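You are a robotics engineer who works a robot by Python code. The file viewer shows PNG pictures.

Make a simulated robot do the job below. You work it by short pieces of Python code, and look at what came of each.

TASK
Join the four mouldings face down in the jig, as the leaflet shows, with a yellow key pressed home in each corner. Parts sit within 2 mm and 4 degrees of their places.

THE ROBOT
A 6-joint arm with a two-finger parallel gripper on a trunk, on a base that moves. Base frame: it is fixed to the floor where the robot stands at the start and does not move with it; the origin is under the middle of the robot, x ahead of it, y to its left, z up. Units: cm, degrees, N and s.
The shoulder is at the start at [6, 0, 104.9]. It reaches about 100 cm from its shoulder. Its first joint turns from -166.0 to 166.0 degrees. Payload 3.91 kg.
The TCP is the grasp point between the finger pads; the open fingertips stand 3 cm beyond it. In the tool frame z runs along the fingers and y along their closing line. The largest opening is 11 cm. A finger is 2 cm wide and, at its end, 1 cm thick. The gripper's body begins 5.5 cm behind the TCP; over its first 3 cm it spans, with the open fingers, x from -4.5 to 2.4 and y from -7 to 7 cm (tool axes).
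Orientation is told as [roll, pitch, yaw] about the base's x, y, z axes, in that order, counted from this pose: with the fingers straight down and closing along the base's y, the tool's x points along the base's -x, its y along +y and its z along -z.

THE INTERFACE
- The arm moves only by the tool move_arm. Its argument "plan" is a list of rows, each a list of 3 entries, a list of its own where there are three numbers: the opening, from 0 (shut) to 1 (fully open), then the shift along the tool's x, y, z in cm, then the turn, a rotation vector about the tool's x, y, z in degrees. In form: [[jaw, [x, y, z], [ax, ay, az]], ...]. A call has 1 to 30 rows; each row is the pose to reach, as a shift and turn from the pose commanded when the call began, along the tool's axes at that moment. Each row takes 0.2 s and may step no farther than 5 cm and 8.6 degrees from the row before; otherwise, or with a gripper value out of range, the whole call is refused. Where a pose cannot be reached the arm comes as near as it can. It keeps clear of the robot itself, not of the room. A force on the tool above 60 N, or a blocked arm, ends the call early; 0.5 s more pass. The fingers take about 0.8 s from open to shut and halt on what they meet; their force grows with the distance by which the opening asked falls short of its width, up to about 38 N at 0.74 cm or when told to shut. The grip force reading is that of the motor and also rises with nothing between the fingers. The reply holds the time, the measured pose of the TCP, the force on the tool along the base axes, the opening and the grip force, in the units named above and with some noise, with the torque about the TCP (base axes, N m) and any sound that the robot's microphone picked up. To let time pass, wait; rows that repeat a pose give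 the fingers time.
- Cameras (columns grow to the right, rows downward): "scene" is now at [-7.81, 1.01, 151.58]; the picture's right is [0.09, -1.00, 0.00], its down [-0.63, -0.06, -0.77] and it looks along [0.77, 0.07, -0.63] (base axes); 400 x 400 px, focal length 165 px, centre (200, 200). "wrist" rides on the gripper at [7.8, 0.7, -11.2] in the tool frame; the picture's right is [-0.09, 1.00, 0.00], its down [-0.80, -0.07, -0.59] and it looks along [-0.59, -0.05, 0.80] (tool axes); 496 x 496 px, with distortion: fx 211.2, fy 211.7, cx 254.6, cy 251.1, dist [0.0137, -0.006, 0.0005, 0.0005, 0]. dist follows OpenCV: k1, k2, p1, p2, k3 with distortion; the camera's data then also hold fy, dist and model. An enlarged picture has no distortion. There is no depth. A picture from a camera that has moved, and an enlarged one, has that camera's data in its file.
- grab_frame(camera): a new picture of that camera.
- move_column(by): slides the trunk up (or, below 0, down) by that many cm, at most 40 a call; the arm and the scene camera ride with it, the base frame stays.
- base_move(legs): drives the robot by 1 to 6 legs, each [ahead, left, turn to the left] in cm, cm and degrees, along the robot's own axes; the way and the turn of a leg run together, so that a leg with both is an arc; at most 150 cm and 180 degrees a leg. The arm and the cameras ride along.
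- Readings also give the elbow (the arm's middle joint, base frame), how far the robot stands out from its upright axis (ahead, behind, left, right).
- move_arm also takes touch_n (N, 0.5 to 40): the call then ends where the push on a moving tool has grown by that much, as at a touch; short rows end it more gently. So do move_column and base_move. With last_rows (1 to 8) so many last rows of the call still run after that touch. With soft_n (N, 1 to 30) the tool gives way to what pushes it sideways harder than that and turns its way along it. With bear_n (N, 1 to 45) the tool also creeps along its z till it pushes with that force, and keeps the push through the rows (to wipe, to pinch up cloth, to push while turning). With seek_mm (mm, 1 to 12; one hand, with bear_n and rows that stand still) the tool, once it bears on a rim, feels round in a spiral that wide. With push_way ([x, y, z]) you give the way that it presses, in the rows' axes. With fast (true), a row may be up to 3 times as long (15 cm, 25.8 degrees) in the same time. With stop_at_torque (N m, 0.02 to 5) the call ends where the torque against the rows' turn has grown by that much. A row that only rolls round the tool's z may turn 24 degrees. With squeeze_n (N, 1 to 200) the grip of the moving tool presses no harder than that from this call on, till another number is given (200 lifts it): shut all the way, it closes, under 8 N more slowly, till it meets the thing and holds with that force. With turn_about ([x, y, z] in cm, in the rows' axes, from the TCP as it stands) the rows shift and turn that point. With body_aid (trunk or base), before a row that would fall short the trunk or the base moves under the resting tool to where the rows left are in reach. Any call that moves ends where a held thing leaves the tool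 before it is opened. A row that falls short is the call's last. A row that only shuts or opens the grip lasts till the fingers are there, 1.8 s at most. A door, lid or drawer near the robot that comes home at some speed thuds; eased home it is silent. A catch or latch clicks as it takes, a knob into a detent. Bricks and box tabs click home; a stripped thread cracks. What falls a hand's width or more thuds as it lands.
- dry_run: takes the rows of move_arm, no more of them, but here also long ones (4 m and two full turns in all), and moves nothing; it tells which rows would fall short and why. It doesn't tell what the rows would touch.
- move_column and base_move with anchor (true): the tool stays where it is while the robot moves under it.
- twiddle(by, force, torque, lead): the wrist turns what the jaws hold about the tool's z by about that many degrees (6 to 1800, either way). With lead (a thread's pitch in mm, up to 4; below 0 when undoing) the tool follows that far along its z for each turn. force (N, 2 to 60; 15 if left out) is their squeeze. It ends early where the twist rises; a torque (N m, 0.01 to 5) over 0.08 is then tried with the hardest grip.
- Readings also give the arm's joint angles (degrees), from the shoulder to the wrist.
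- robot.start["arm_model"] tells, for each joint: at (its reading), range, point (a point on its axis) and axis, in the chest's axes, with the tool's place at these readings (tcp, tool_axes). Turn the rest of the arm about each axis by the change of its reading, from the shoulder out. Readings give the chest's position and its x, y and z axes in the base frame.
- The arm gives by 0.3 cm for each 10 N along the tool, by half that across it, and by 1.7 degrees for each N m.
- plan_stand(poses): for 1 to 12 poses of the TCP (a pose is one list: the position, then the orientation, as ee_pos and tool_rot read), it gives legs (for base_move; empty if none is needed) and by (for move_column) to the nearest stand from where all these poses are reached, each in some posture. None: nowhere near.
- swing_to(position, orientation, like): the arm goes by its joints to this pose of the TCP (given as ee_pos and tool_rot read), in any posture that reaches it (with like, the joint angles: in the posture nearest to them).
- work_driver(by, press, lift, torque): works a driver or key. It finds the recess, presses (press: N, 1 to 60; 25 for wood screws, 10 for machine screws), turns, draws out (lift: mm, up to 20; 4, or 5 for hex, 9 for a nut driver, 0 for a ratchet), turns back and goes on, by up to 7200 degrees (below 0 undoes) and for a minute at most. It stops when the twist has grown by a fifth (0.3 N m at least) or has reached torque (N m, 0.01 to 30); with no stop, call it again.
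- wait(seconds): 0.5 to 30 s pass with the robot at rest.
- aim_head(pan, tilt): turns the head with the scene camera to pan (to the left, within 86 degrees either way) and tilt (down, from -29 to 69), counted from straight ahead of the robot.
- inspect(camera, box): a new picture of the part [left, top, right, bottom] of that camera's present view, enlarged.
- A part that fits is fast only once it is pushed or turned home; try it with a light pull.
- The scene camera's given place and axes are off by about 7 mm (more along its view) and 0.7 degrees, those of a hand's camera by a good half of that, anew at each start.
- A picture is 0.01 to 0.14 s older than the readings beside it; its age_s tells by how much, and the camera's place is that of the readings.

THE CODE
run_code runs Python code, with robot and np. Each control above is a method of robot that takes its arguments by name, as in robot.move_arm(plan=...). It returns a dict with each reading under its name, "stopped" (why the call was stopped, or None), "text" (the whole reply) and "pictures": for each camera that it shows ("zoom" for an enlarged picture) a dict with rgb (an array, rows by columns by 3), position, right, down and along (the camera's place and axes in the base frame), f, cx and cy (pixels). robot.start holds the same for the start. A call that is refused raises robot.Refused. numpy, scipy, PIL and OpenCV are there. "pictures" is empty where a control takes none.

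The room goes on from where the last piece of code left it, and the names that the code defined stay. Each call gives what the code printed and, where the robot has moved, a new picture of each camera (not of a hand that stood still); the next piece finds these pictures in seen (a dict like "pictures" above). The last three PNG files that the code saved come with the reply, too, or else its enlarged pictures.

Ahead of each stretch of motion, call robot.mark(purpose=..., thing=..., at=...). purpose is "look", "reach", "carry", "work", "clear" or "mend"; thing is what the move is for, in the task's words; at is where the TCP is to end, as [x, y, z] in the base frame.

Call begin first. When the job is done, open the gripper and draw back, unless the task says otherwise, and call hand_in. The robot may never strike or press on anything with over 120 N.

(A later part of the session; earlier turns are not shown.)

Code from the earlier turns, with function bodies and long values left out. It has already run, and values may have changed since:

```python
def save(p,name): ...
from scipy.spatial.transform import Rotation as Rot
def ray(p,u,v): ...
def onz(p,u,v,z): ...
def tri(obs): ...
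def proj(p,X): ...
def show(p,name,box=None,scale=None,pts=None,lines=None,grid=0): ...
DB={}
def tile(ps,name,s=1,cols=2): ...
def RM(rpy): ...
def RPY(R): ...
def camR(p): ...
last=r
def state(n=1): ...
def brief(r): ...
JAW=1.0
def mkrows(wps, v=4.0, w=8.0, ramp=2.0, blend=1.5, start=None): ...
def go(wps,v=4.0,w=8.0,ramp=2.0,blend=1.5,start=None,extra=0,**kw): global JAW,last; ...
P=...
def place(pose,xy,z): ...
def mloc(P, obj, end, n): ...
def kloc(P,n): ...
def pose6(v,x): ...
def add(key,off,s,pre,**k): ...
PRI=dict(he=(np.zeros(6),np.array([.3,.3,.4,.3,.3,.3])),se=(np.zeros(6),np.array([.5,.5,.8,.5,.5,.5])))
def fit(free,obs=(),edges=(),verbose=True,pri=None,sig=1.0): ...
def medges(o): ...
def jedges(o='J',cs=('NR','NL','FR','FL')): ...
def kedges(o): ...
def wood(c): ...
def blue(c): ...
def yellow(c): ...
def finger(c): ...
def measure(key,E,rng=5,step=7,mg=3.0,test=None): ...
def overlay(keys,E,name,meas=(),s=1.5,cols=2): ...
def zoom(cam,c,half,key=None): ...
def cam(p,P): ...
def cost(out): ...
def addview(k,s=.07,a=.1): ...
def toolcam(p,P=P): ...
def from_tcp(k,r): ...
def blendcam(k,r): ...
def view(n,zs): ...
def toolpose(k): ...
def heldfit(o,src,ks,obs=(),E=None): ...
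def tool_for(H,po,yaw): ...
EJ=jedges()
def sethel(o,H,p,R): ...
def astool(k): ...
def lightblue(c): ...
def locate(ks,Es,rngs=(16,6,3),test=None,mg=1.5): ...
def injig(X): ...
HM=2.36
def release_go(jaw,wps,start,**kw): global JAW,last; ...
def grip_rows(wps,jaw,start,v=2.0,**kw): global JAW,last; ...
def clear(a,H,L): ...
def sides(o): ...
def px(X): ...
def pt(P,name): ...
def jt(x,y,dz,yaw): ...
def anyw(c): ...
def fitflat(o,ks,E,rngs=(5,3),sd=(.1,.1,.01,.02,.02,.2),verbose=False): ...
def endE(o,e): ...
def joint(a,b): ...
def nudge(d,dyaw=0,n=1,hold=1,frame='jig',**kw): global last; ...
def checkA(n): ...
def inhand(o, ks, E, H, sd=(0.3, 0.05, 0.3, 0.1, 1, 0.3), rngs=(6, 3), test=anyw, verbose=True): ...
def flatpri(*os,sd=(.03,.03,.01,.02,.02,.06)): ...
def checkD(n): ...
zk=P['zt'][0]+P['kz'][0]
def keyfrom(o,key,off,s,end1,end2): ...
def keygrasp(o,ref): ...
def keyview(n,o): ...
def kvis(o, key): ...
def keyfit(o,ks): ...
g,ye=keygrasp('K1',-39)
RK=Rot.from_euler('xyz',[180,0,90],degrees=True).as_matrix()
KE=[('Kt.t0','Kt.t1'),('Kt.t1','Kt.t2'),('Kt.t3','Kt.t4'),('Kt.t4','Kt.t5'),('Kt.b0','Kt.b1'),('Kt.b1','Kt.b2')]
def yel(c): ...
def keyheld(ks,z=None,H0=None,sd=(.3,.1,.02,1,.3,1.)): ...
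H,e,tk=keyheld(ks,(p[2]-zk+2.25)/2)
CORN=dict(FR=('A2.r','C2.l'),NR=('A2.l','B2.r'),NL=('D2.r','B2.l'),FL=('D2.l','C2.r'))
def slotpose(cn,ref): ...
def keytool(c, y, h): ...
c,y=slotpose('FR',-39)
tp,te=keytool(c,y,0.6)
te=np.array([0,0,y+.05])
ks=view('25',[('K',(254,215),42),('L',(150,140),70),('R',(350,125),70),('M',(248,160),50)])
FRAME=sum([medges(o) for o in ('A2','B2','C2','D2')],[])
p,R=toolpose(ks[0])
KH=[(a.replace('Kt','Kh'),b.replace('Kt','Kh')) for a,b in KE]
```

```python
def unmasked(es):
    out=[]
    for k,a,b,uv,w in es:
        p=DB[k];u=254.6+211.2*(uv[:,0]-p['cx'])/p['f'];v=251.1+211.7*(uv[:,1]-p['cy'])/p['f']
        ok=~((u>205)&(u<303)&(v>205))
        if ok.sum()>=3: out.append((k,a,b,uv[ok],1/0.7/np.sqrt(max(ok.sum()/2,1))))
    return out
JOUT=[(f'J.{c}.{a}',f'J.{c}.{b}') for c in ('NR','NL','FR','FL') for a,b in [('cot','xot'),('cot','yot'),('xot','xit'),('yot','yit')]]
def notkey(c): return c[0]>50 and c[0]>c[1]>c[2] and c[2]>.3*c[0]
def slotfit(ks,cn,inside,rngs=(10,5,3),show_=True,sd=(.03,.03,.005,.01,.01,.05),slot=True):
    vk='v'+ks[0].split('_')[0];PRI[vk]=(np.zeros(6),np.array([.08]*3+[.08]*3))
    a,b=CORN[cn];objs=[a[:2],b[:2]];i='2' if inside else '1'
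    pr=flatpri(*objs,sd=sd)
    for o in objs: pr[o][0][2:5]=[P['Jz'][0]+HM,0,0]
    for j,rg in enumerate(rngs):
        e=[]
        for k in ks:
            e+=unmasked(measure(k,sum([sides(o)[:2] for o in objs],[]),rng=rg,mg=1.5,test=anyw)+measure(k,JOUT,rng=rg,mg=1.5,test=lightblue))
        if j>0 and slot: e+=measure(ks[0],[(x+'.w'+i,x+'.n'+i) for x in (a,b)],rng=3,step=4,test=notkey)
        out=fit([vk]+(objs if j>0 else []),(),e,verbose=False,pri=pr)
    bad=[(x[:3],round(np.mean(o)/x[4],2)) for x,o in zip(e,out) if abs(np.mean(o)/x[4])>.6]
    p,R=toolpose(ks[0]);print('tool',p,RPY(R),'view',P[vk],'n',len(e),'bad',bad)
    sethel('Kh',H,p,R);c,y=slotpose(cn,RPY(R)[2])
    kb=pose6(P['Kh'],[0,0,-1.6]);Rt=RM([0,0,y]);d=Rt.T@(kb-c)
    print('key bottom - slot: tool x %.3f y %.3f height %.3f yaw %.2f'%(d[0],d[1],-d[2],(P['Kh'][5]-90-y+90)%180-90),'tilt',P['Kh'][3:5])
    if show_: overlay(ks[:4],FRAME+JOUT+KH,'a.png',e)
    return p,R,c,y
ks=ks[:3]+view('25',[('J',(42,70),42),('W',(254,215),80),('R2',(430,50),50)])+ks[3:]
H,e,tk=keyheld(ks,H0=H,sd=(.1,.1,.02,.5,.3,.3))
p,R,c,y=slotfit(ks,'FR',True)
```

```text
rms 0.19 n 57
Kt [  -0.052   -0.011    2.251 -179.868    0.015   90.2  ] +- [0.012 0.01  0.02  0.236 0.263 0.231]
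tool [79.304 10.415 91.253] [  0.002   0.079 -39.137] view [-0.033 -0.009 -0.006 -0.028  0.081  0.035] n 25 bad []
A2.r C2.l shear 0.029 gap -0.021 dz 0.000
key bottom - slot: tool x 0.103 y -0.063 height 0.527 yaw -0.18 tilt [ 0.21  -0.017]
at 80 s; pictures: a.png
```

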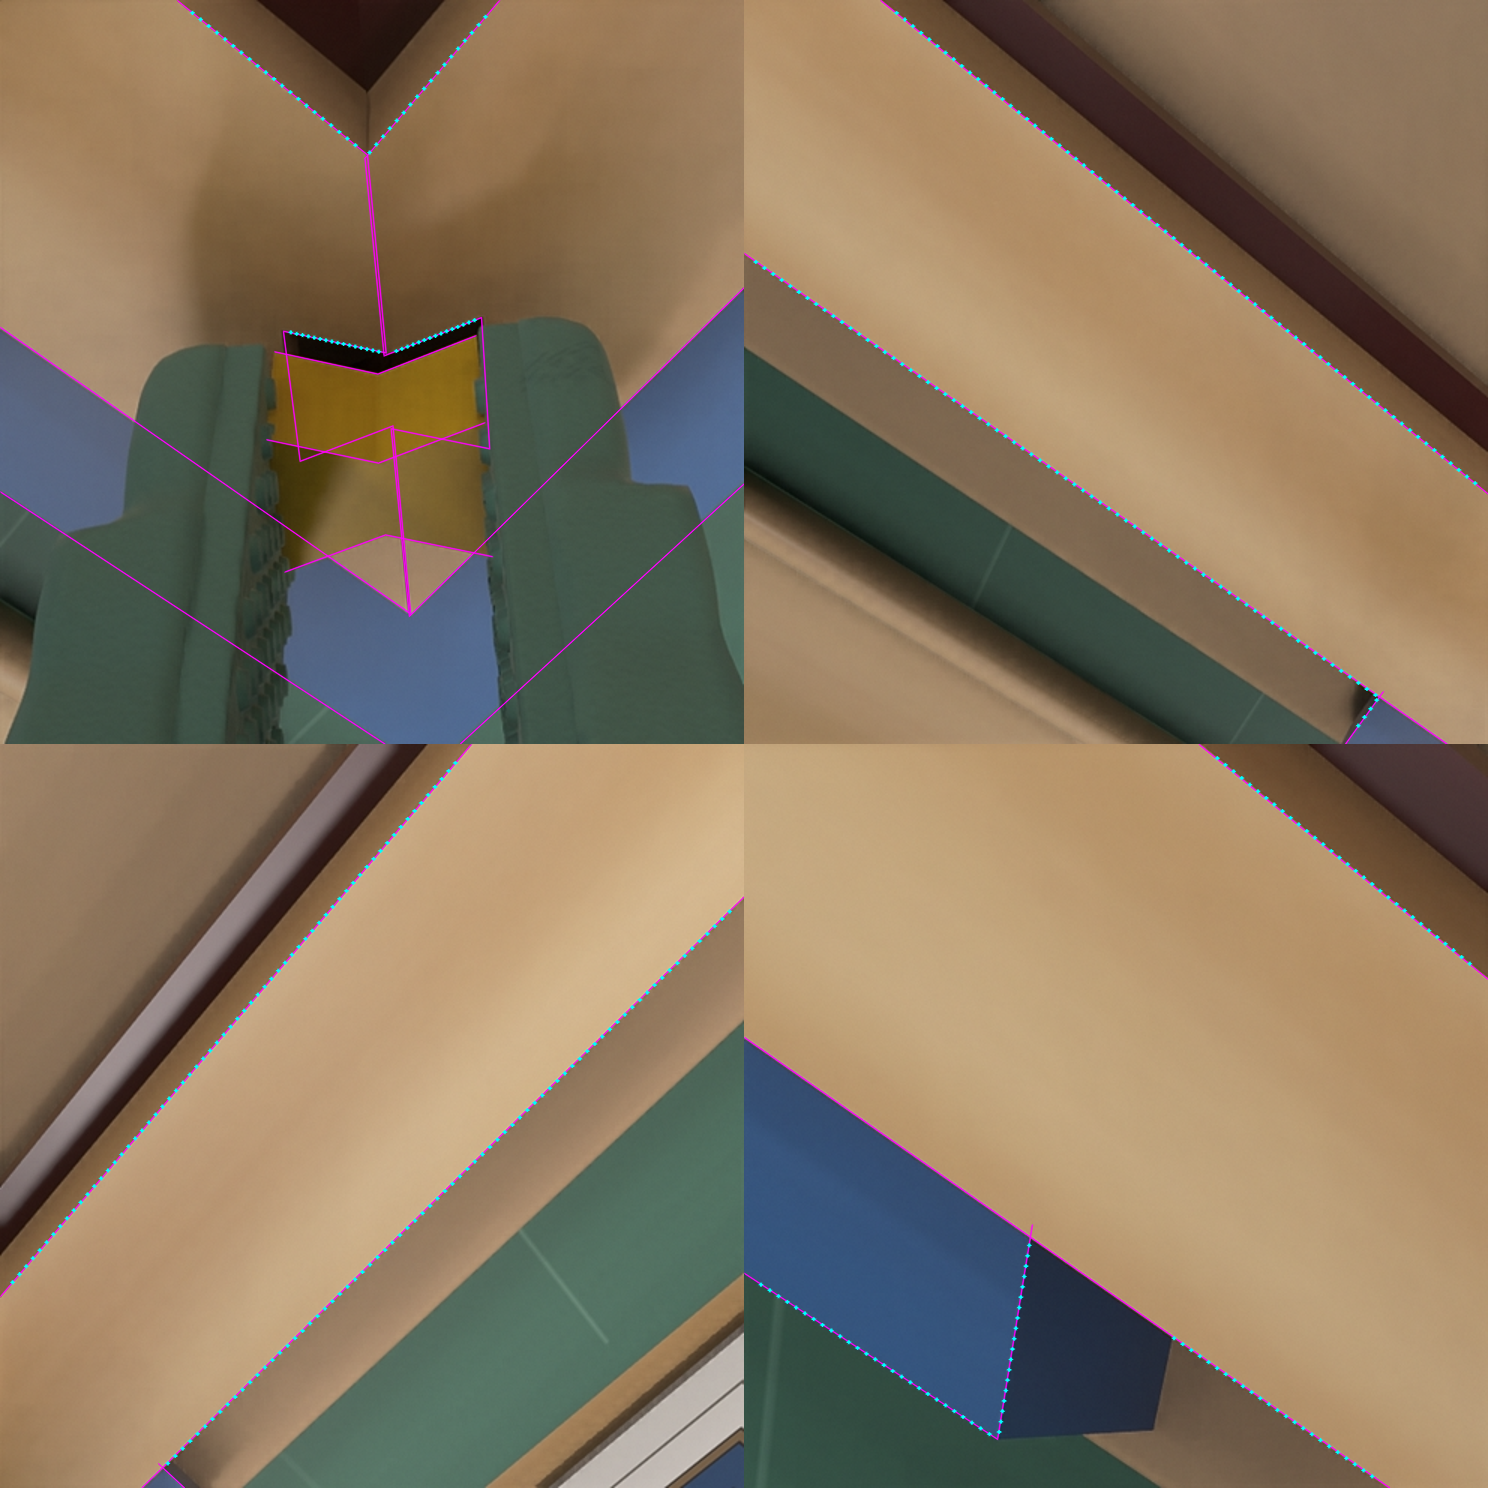

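```python
def toolmove(ds,dyaw=0,hold=0,**kw):
    global last
    rows=[[JAW,[float(x) for x in d],[0,0,float(dyaw)]] for d in ds];rows+=[rows[-1]]*hold
    last=robot.move_arm(plan=rows,**kw);brief(last)
def offs(c): return R.T@(c-pose6(P['Kh'],[0,0,-1.6]))
d=offs(c);print(d)
robot.mark(purpose='work',thing='yellow key',at=(c+[0,0,3.1]).round(1).tolist())
toolmove([[d[0],d[1],(d[2]-.15)*.5],[d[0],d[1],d[2]-.15]])
ZS=dict(FR=[('K',(254,215),42),('L',(150,140),70),('R',(350,125),70),('J',(42,70),42),('W',(254,215),80),('R2',(430,50),50)])
ks=view('26',ZS['FR'])
p,R,c,y=slotfit(ks,'FR',True)
```

```text
[-0.103  0.063  0.527]
t 80.9 pos [79.42, 10.47, 90.98] rot [0.1, 0.1, -39.2] F [0.2, -0.2, 0.6] T [-0.02, -0.02, 0.0] w 1.67 ff 38.2 stop None
    joint angles: [-25.6, 46.1, 0.0, 83.3, 0.0, 50.5, 64.9]
    joints allow a turn about the tool's z of: [100.0, -230.0]
tool [79.431 10.439 90.918] [ -0.014   0.04  -39.154] view [ 0.005 -0.034 -0.047 -0.009  0.046  0.019] n 23 bad []
A2.r C2.l shear 0.029 gap -0.020 dz 0.001
key bottom - slot: tool x 0.018 y 0.033 height 0.193 yaw -0.18 tilt [ 0.172 -0.001]
at 81 s; pictures: scene, wrist, a.png
```

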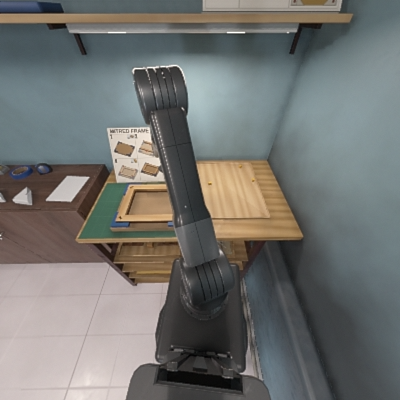

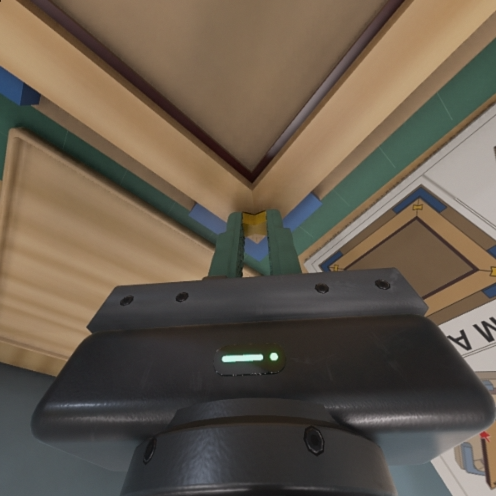

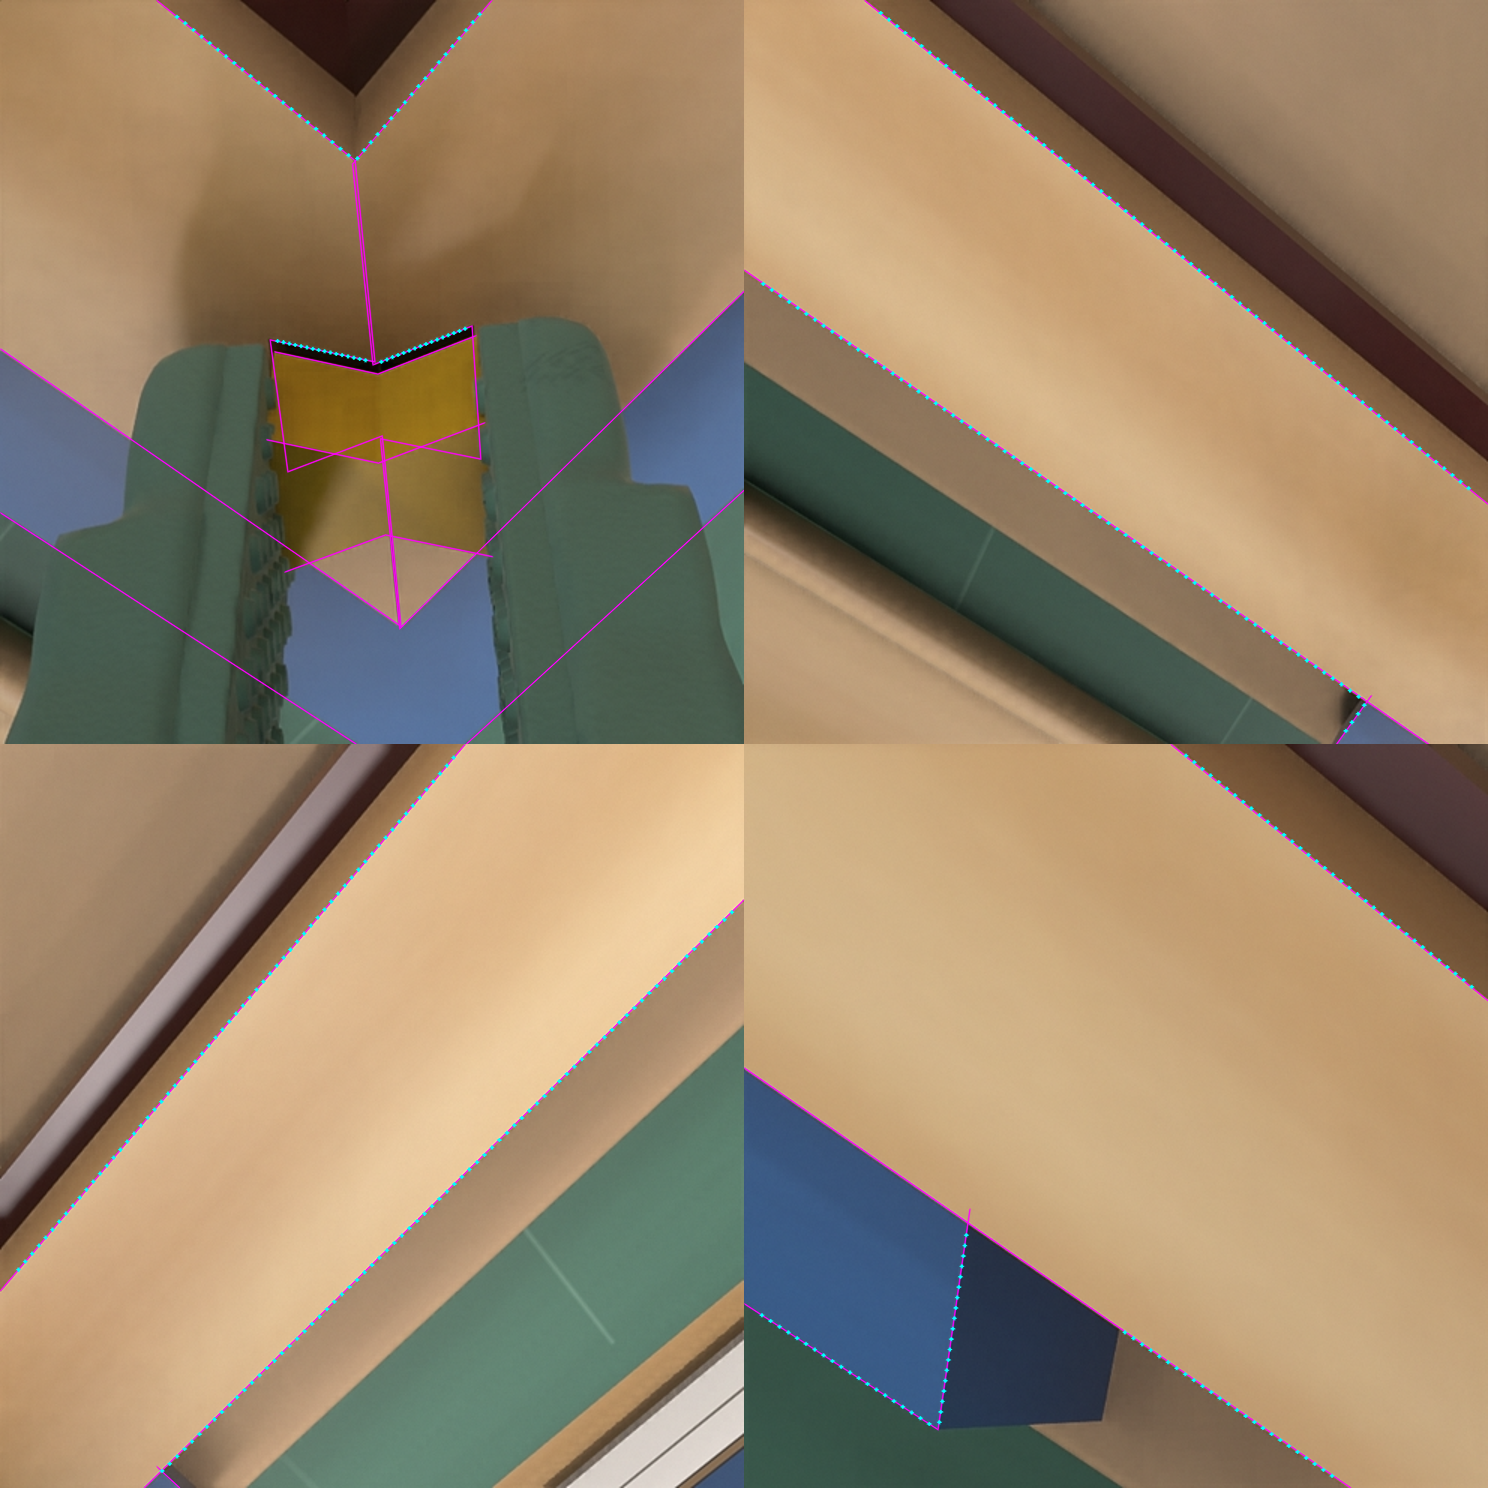

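```python
d=offs(c)
toolmove([[d[0],d[1],z] for z in np.linspace(.08,d[2]+.65,6)],touch_n=10)
ks=view('27',ZS['FR'])
p,R,c,y=slotfit(ks,'FR',True,slot=False,show_=False)
overlay(ks[:1],[],'a.png',s=2.4,cols=1)
```

```text
t 82.3 pos [79.52, 10.46, 90.04] rot [0.1, 0.1, -39.2] F [-2.1, -0.6, 3.1] T [0.02, 0.07, 0.02] w 1.67 ff 38.0 stop None
    joint angles: [-25.6, 46.9, 0.0, 83.5, 0.0, 49.6, 64.9]
    joints allow a turn about the tool's z of: [100.0, -230.0]
tool [79.414 10.401 90.153] [ -0.029   0.073 -39.154] view [-0.067 -0.049  0.085 -0.031  0.072  0.031] n 20 bad []
A2.r C2.l shear 0.017 gap -0.018 dz 0.001
key bottom - slot: tool x 0.011 y -0.003 height -0.573 yaw -0.16 tilt [0.204 0.014]
at 82 s; pictures: scene, wrist, a.png
```

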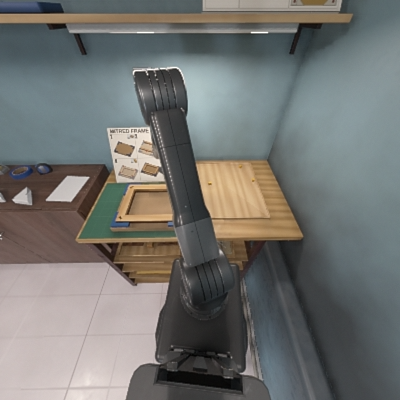

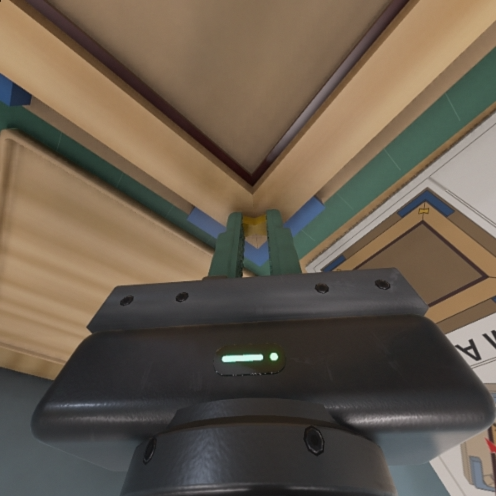

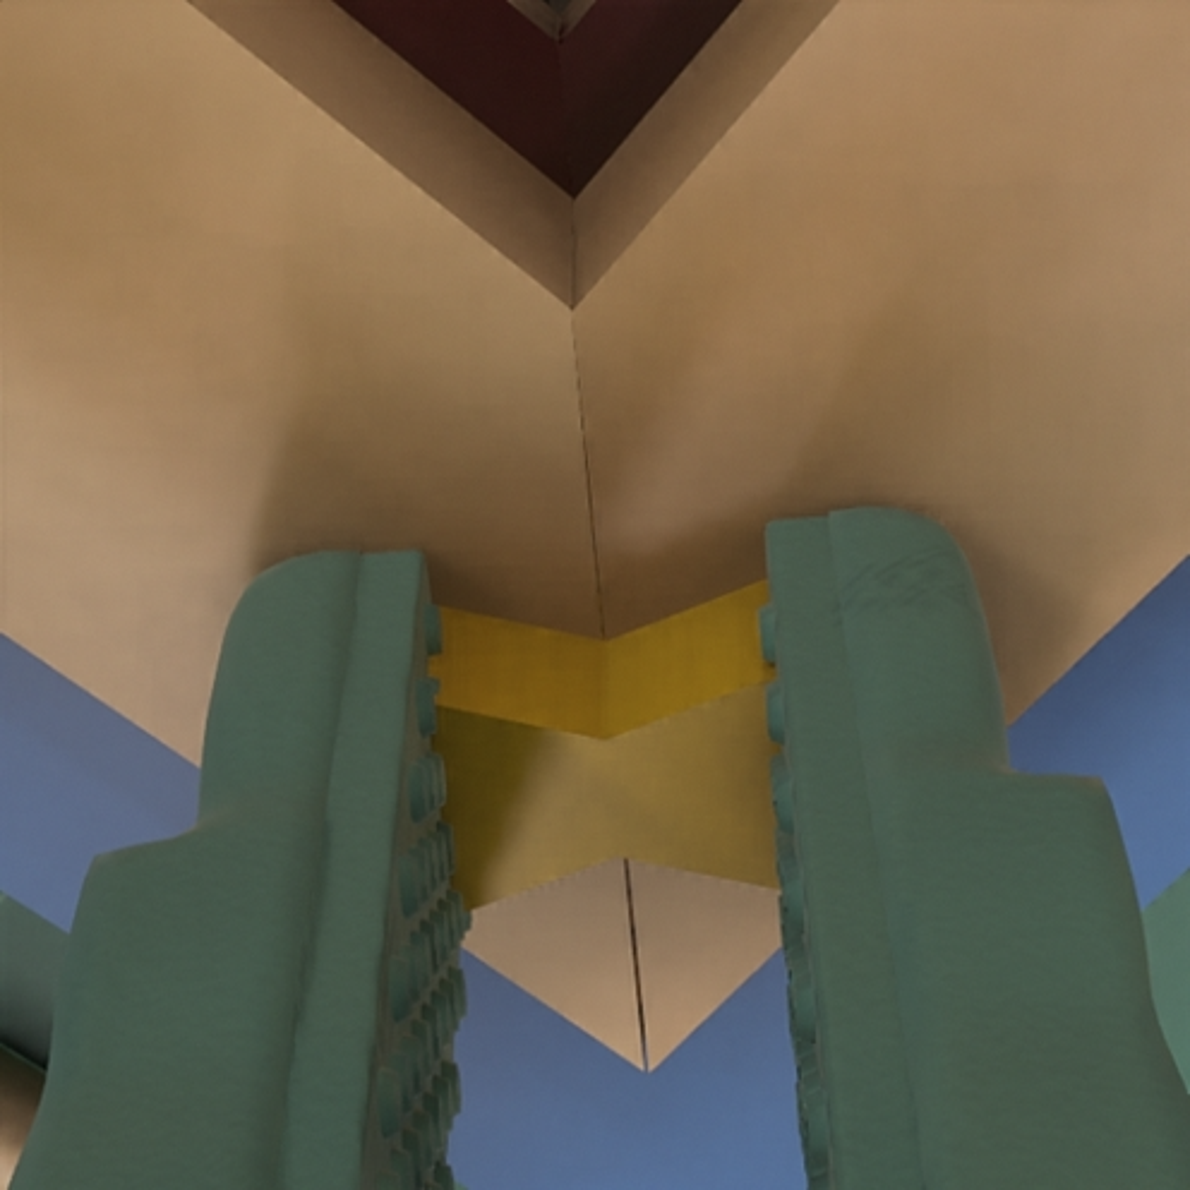

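```python
def regrip_over():
    global last,JAW
    rows=[[.23,[0,0,0],[0,0,0]],[.23,[0,0,-.7],[0,0,0]],[.23,[0,0,-1.3],[0,0,0]],[0,[0,0,-1.3],[0,0,0]]]
    last=robot.move_arm(plan=rows);JAW=0;brief(last)
regrip_over()
ks=view('28',ZS['FR'])
p,R,c,y=slotfit(ks,'FR',True,slot=False,show_=False)
overlay(ks[:1],[],'a.png',s=2,cols=1)
```

```text
t 84.6 pos [79.42, 10.36, 91.47] rot [-0.1, -0.1, -38.7] F [0.3, -0.6, 0.3] T [0.0, 0.0, -0.04] w 0.0 ff 28.9 stop None
    joint angles: [-25.6, 45.6, 0.0, 83.1, 0.0, 51.3, 64.4]
    joints allow a turn about the tool's z of: [100.0, -230.0]
tool [79.432 10.412 91.441] [ -0.145   0.007 -38.644] view [ 0.016  0.014 -0.013  0.019  0.068  0.019] n 21 bad []
A2.r C2.l shear 0.017 gap -0.012 dz 0.001
key bottom - slot: tool x 0.002 y 0.009 height 0.715 yaw 0.35 tilt [0.139 0.13 ]
at 85 s; pictures: scene, wrist, a.png
```

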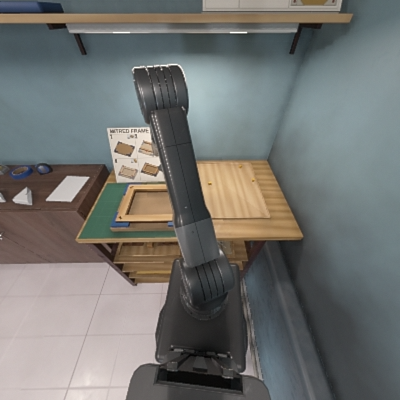

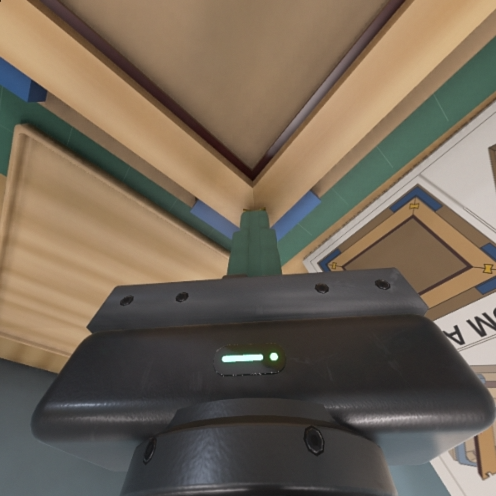

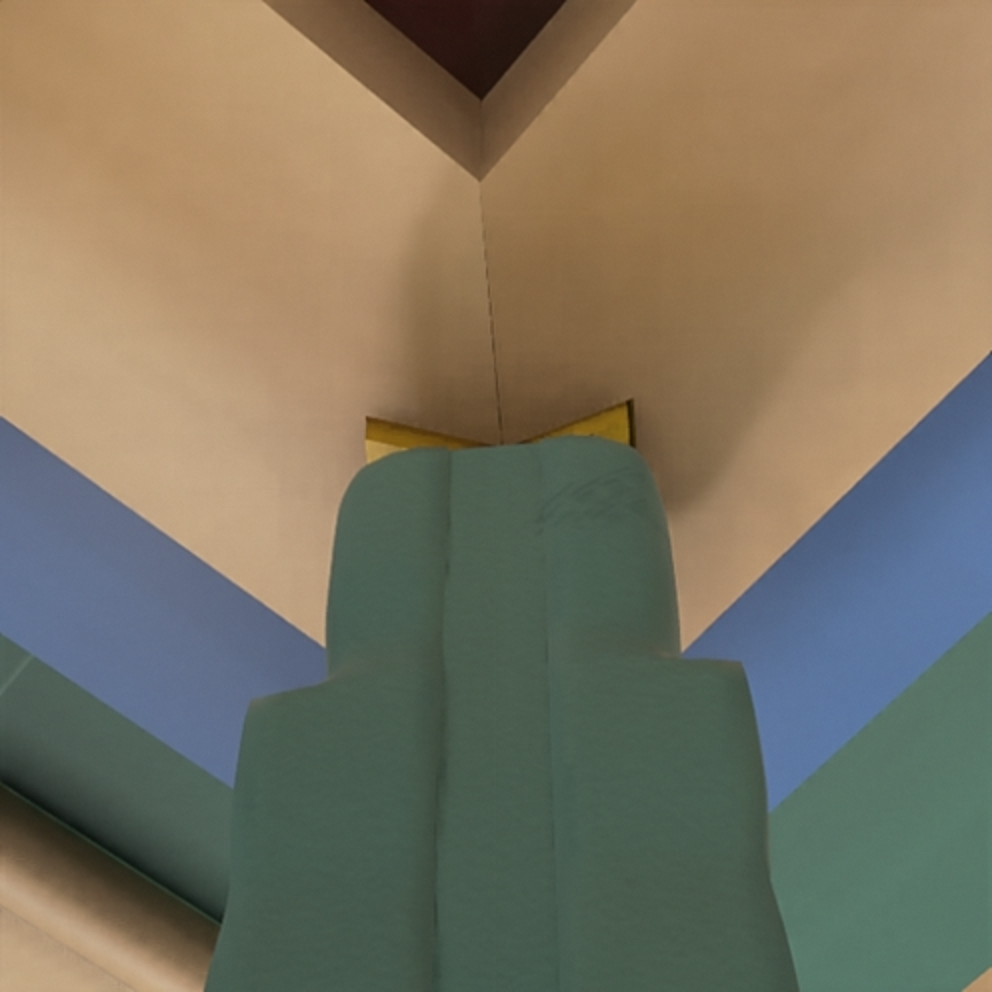

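```python
h=p[2]-3-c[2];print(h)
toolmove([[0,0,z] for z in [.4,.85]+list(np.linspace(h-.4,h+.95,7))],hold=2)
ks=view('29',ZS['FR'])
p,R,c,y=slotfit(ks,'FR',True,slot=False,show_=False);print('tips above wood',p[2]-3-c[2])
overlay(ks[:1],[],'a.png',s=2,cols=1)
```

```text
1.5663711812640457
t 86.9 pos [79.35, 10.41, 90.28] rot [0.3, -0.3, -38.7] F [-0.8, 0.6, 31.8] T [0.0, 0.06, 0.02] w 0.0 ff 29.8 stop None
    mean force: [-0.19, 0.42, 31.64]
    joint angles: [-25.6, 47.0, 0.0, 83.4, -0.1, 49.2, 64.4]
    joints allow a turn about the tool's z of: [100.0, -230.0]
    heard: snap
tool [79.401 10.438 90.259] [  0.34   -0.307 -38.607] view [ 0.055 -0.013 -0.024 -0.004  0.049  0.058] n 20 bad []
A2.r C2.l shear 0.011 gap -0.014 dz 0.001
key bottom - slot: tool x 0.021 y 0.045 height -0.466 yaw 0.39 tilt [-0.174 -0.356]
tips above wood 0.38464052419639927
at 87 s; pictures: scene, wrist, a.png
```

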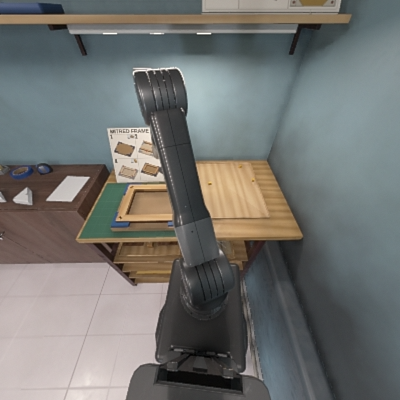

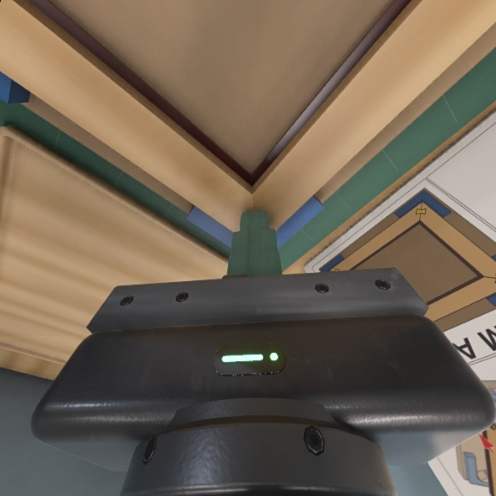

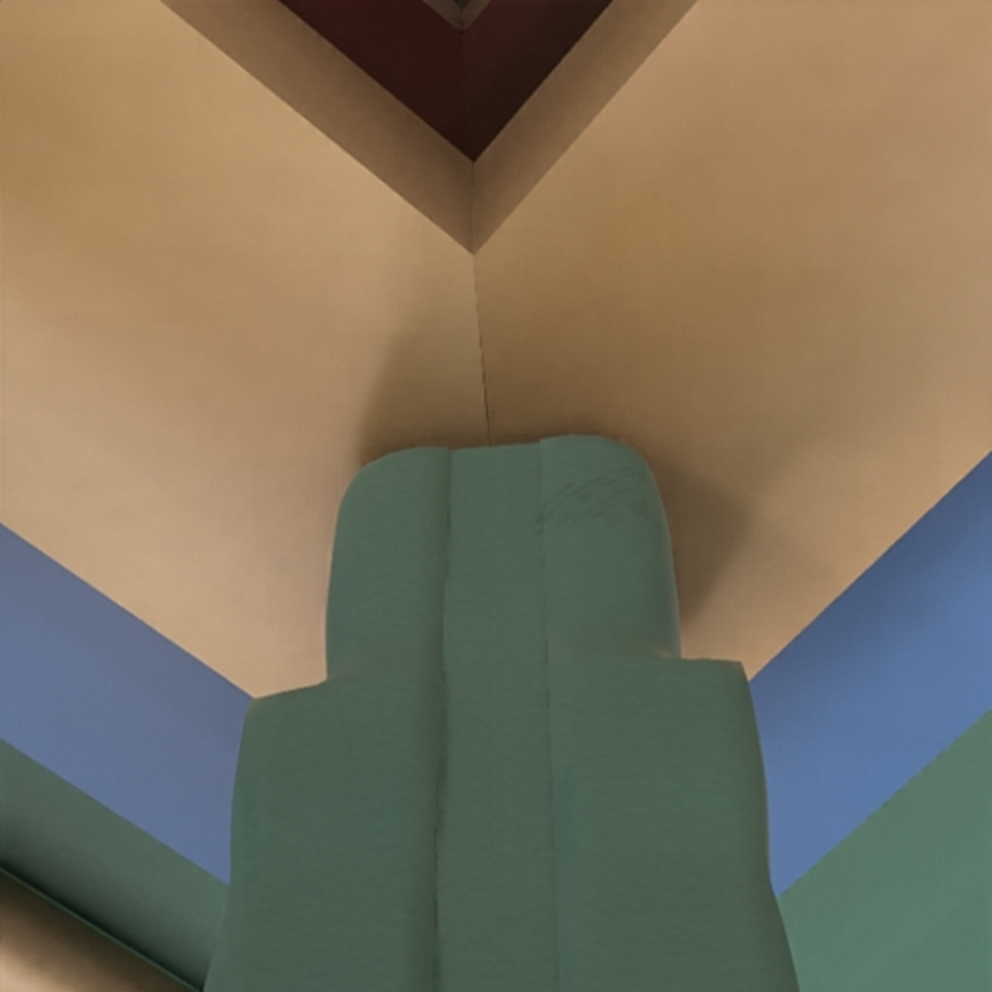

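```python
ps=[zoom('scene',(152,170),12),zoom('scene',(128,170),14)];tile(ps,'a.png',2,2)
ps=[zoom('wrist',(455,160),42),zoom('wrist',(425,210),42)];tile(ps,'b.png',1.5,2)
# height of the key before the press, from the picture after letting go
c28=cam(DB['w28_K'],P)
for h_ in (0,.2,.4,.6):
    P['Kq']=np.array([*(c+[0,0,h_]),0,0,y+90]);print(h_,proj(c28,np.array([pt(P,'Kq.t2'),pt(P,'Kq.t0')]))*2)
show(DB['w28_K'],'c.png',box=[170,180,330,260],scale=8)
```

```text
0 [[369.364 421.764]
 [629.174 402.461]]
0.2 [[368.122 434.468]
 [630.375 415.046]]
0.4 [[366.855 447.412]
 [631.598 427.871]]
0.6 [[365.565 460.603]
 [632.845 440.942]]
at 87 s; pictures: a.png, b.png, c.png
```

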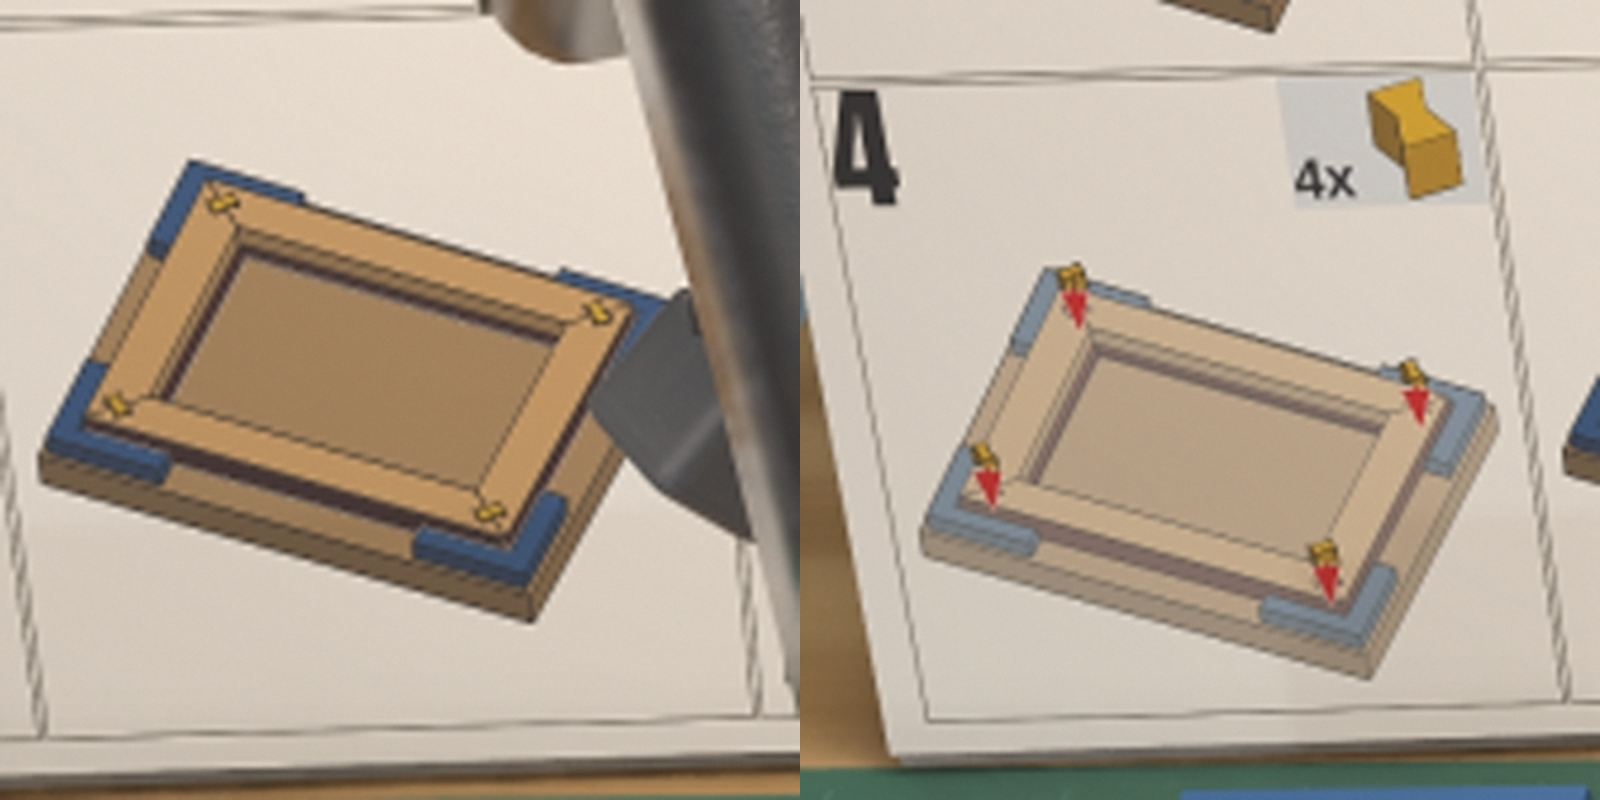

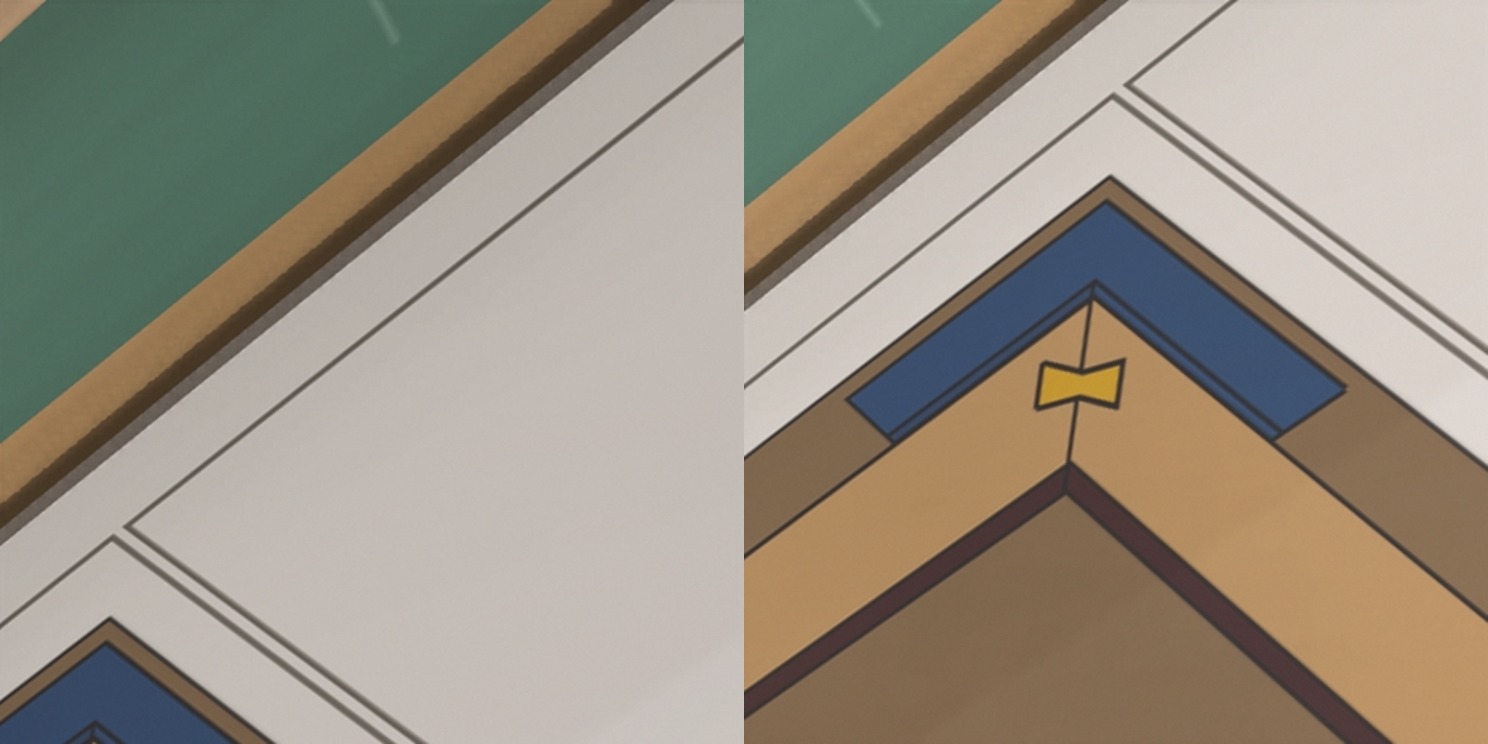

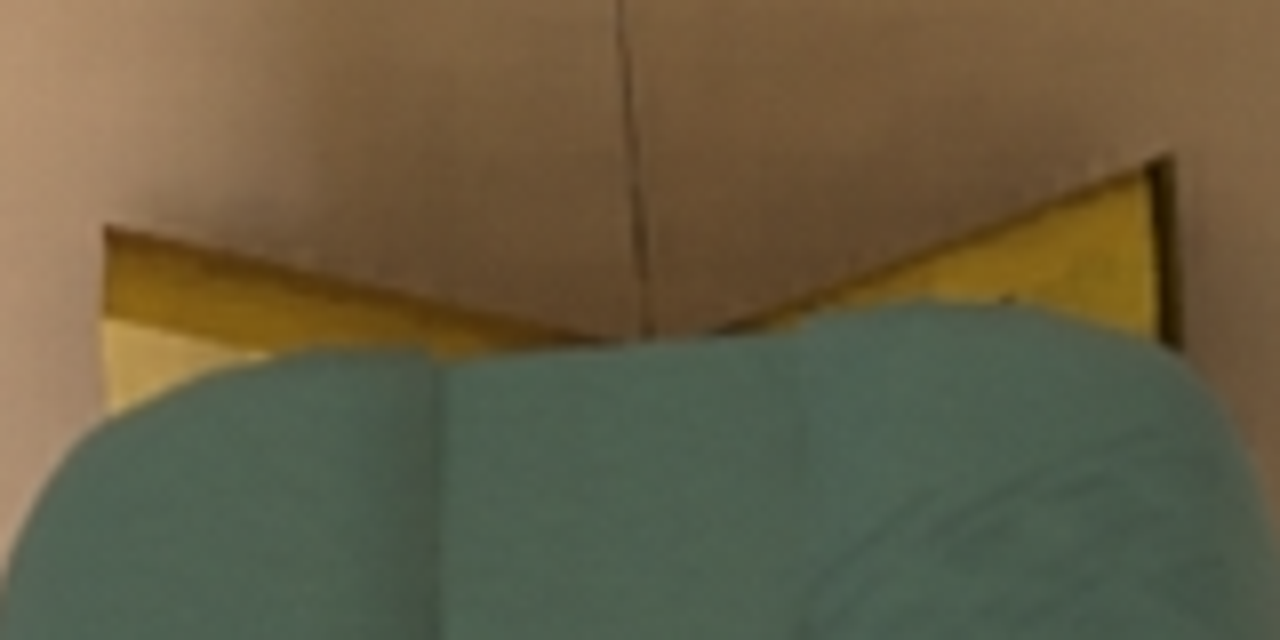

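```python
last=robot.move_arm(plan=[[0,[0,0,-.8],[0,0,0]],[0,[0,0,-1.6],[0,0,0]],[.26,[0,0,-1.6],[0,0,0]]]);JAW=.26;brief(last)
ks=view('30',ZS['FR'])
p,R,c,y=slotfit(ks,'FR',True,slot=False,show_=False);print('tips above wood',p[2]-3-c[2])
def seated(ks,c,y,o,h=.3):
    P[o]=np.array([*(c+[0,0,h]),0,0,y+90]);pr={o:(P[o].copy(),np.array([.015,.015,.5,.5,.5,1]))}
    for rg in (10,4,3):
        e=measure(ks[0],kedges(o),rng=rg,step=5,mg=2,test=lambda c:c[0]>45 and c[2]<.55*c[0]);fit([o],(),e,verbose=False,pri=pr)
    print(o,'proud',P[o][:3]-c,P[o][3:]-[0,0,y+90],len(e));return e
e=seated(ks,c,y,'KFR')
overlay(ks[:1],kedges('KFR'),'a.png',e,s=2,cols=1);overlay(ks[:1],[],'b.png',s=2,cols=1)
```

```text
t 88.0 pos [79.36, 10.31, 90.55] rot [-0.3, 0.2, -39.2] F [0.3, -0.3, -0.5] T [0.03, -0.02, 0.0] w 2.9 ff 0.1 stop None
    joint angles: [-25.5, 46.5, 0.0, 83.3, 0.1, 50.4, 64.7]
    joints allow a turn about the tool's z of: [100.0, -230.0]
tool [79.375 10.326 90.554] [ -0.303   0.204 -39.153] view [ 0.031 -0.006 -0.015 -0.012  0.037  0.001] n 21 bad []
A2.r C2.l shear -0.000 gap -0.021 dz 0.001
key bottom - slot: tool x -0.000 y -0.096 height -0.172 yaw -0.16 tilt [0.335 0.288]
tips above wood 0.6795464984453758
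KFR proud [-0.009 -0.007  0.131] [-0.191  0.009 -0.077] 6
at 88 s; pictures: scene, wrist, a.png, b.png
```

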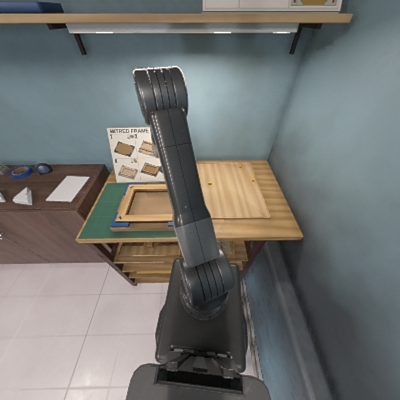

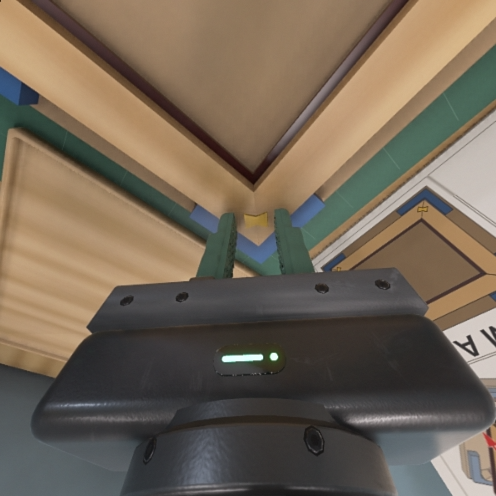

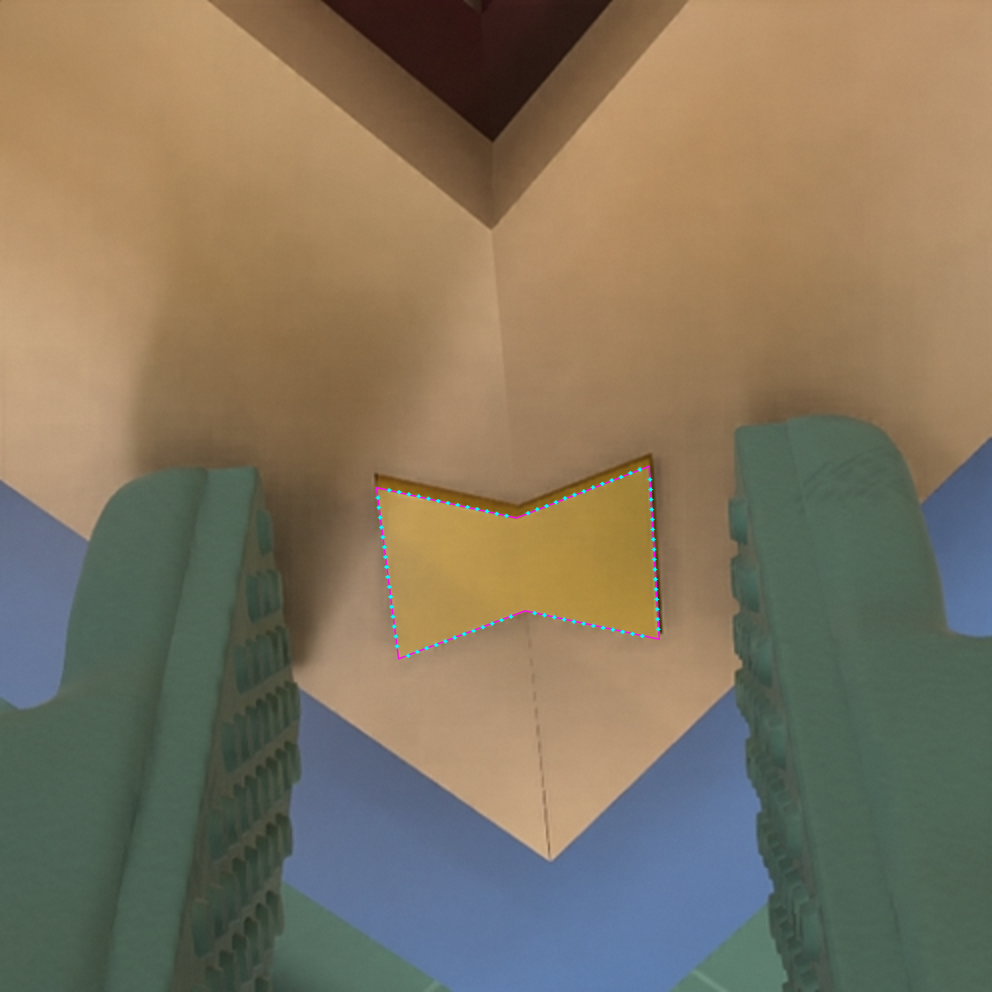

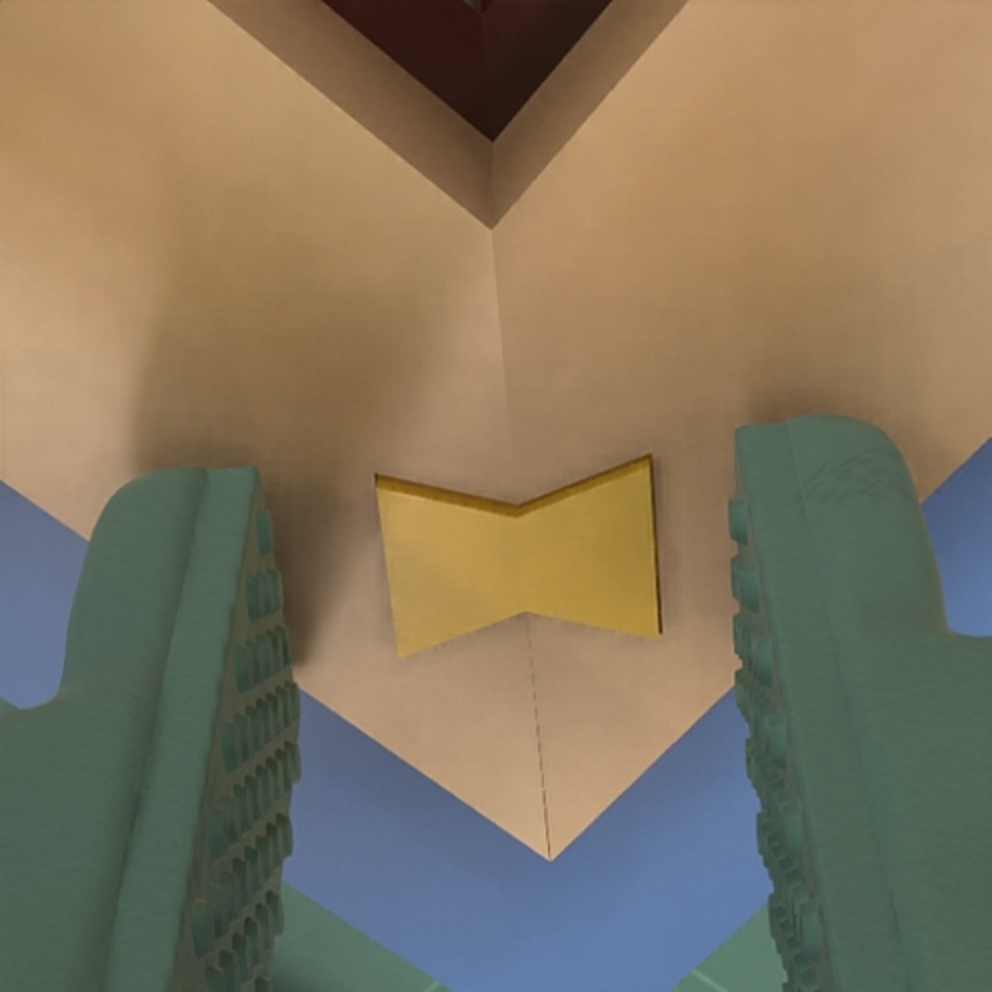

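```python
g,ye=keygrasp('K2',-20);print(g,ye)
robot.mark(purpose='reach',thing='second yellow key',at=g.round(1).tolist())
e0=RPY(R)
go([(p+[0,0,3],[0,0,e0[2]],.3),(g+[0,0,6.5],ye,.34),(g+[0,0,2.6],ye,.34)],v=3.3,blend=1.2,start=(p,e0))
def pickkey(n,o,ref):
    global g,ye,p,R,H,ks
    ks=keyview(n,o);e=keyfit(o,ks);overlay(ks[:1],kvis(o,ks[0]),'a.png',e,cols=1)
    g,ye=keygrasp(o,ref);g=g+[0,0,.08];p,R=toolpose(ks[0]);print(g,ye,p,RPY(R))
    assert np.linalg.norm((g-p)[:2])<.8 and len(e)>=5
    grip_rows([(g,ye,0.34)],0.0,(p,RPY(R)),v=1.5)
    ks=view(n+'g',[('K',(254,225),42)])
    p,R=toolpose(ks[0]);print(p[2]-zk)
    H,e,tk=keyheld(ks,(p[2]-zk+2.33)/2)
    overlay(tk,KE,'b.png',e,cols=1)
pickkey('31','K2',-20)
```

```text
[87.201 -5.725 86.242] [ 0.     0.    14.209]
t 90.7 pos [87.23, -5.79, 89.01] rot [-0.1, -0.4, 14.5] F [0.1, 0.1, -1.4] T [0.0, -0.01, 0.01] w 3.68 ff 0.1 stop None
    joint angles: [-7.0, 52.7, 0.0, 73.6, 0.1, 53.3, -7.4]
    joints allow a turn about the tool's z of: [180.0, -160.0]
rms 0.21 n 114
K2 [ 87.14   -5.776 104.258] +- [0.003 0.004 0.266]
[87.14  -5.776 86.322] [ 0.     0.    14.258] [87.245 -5.768 88.964] [-0.07  -0.341 14.493]
t 92.5 pos [87.37, -5.78, 86.17] rot [0.1, 0.3, 14.5] F [-0.7, 1.2, -0.4] T [-0.01, -0.01, 0.0] w 1.69 ff 37.6 stop None
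    joint angles: [-7.1, 55.5, 0.0, 73.6, 0.1, 51.1, -7.3]
    joints allow a turn about the tool's z of: [180.0, -160.0]
2.179708789513768
rms 0.23 n 52
Kt [ -0.121   0.006   2.253 180.217  -0.033  89.464] +- [0.012 0.013 0.02  0.262 0.281 0.377]
at 93 s; pictures: scene, wrist, a.png, b.png
```

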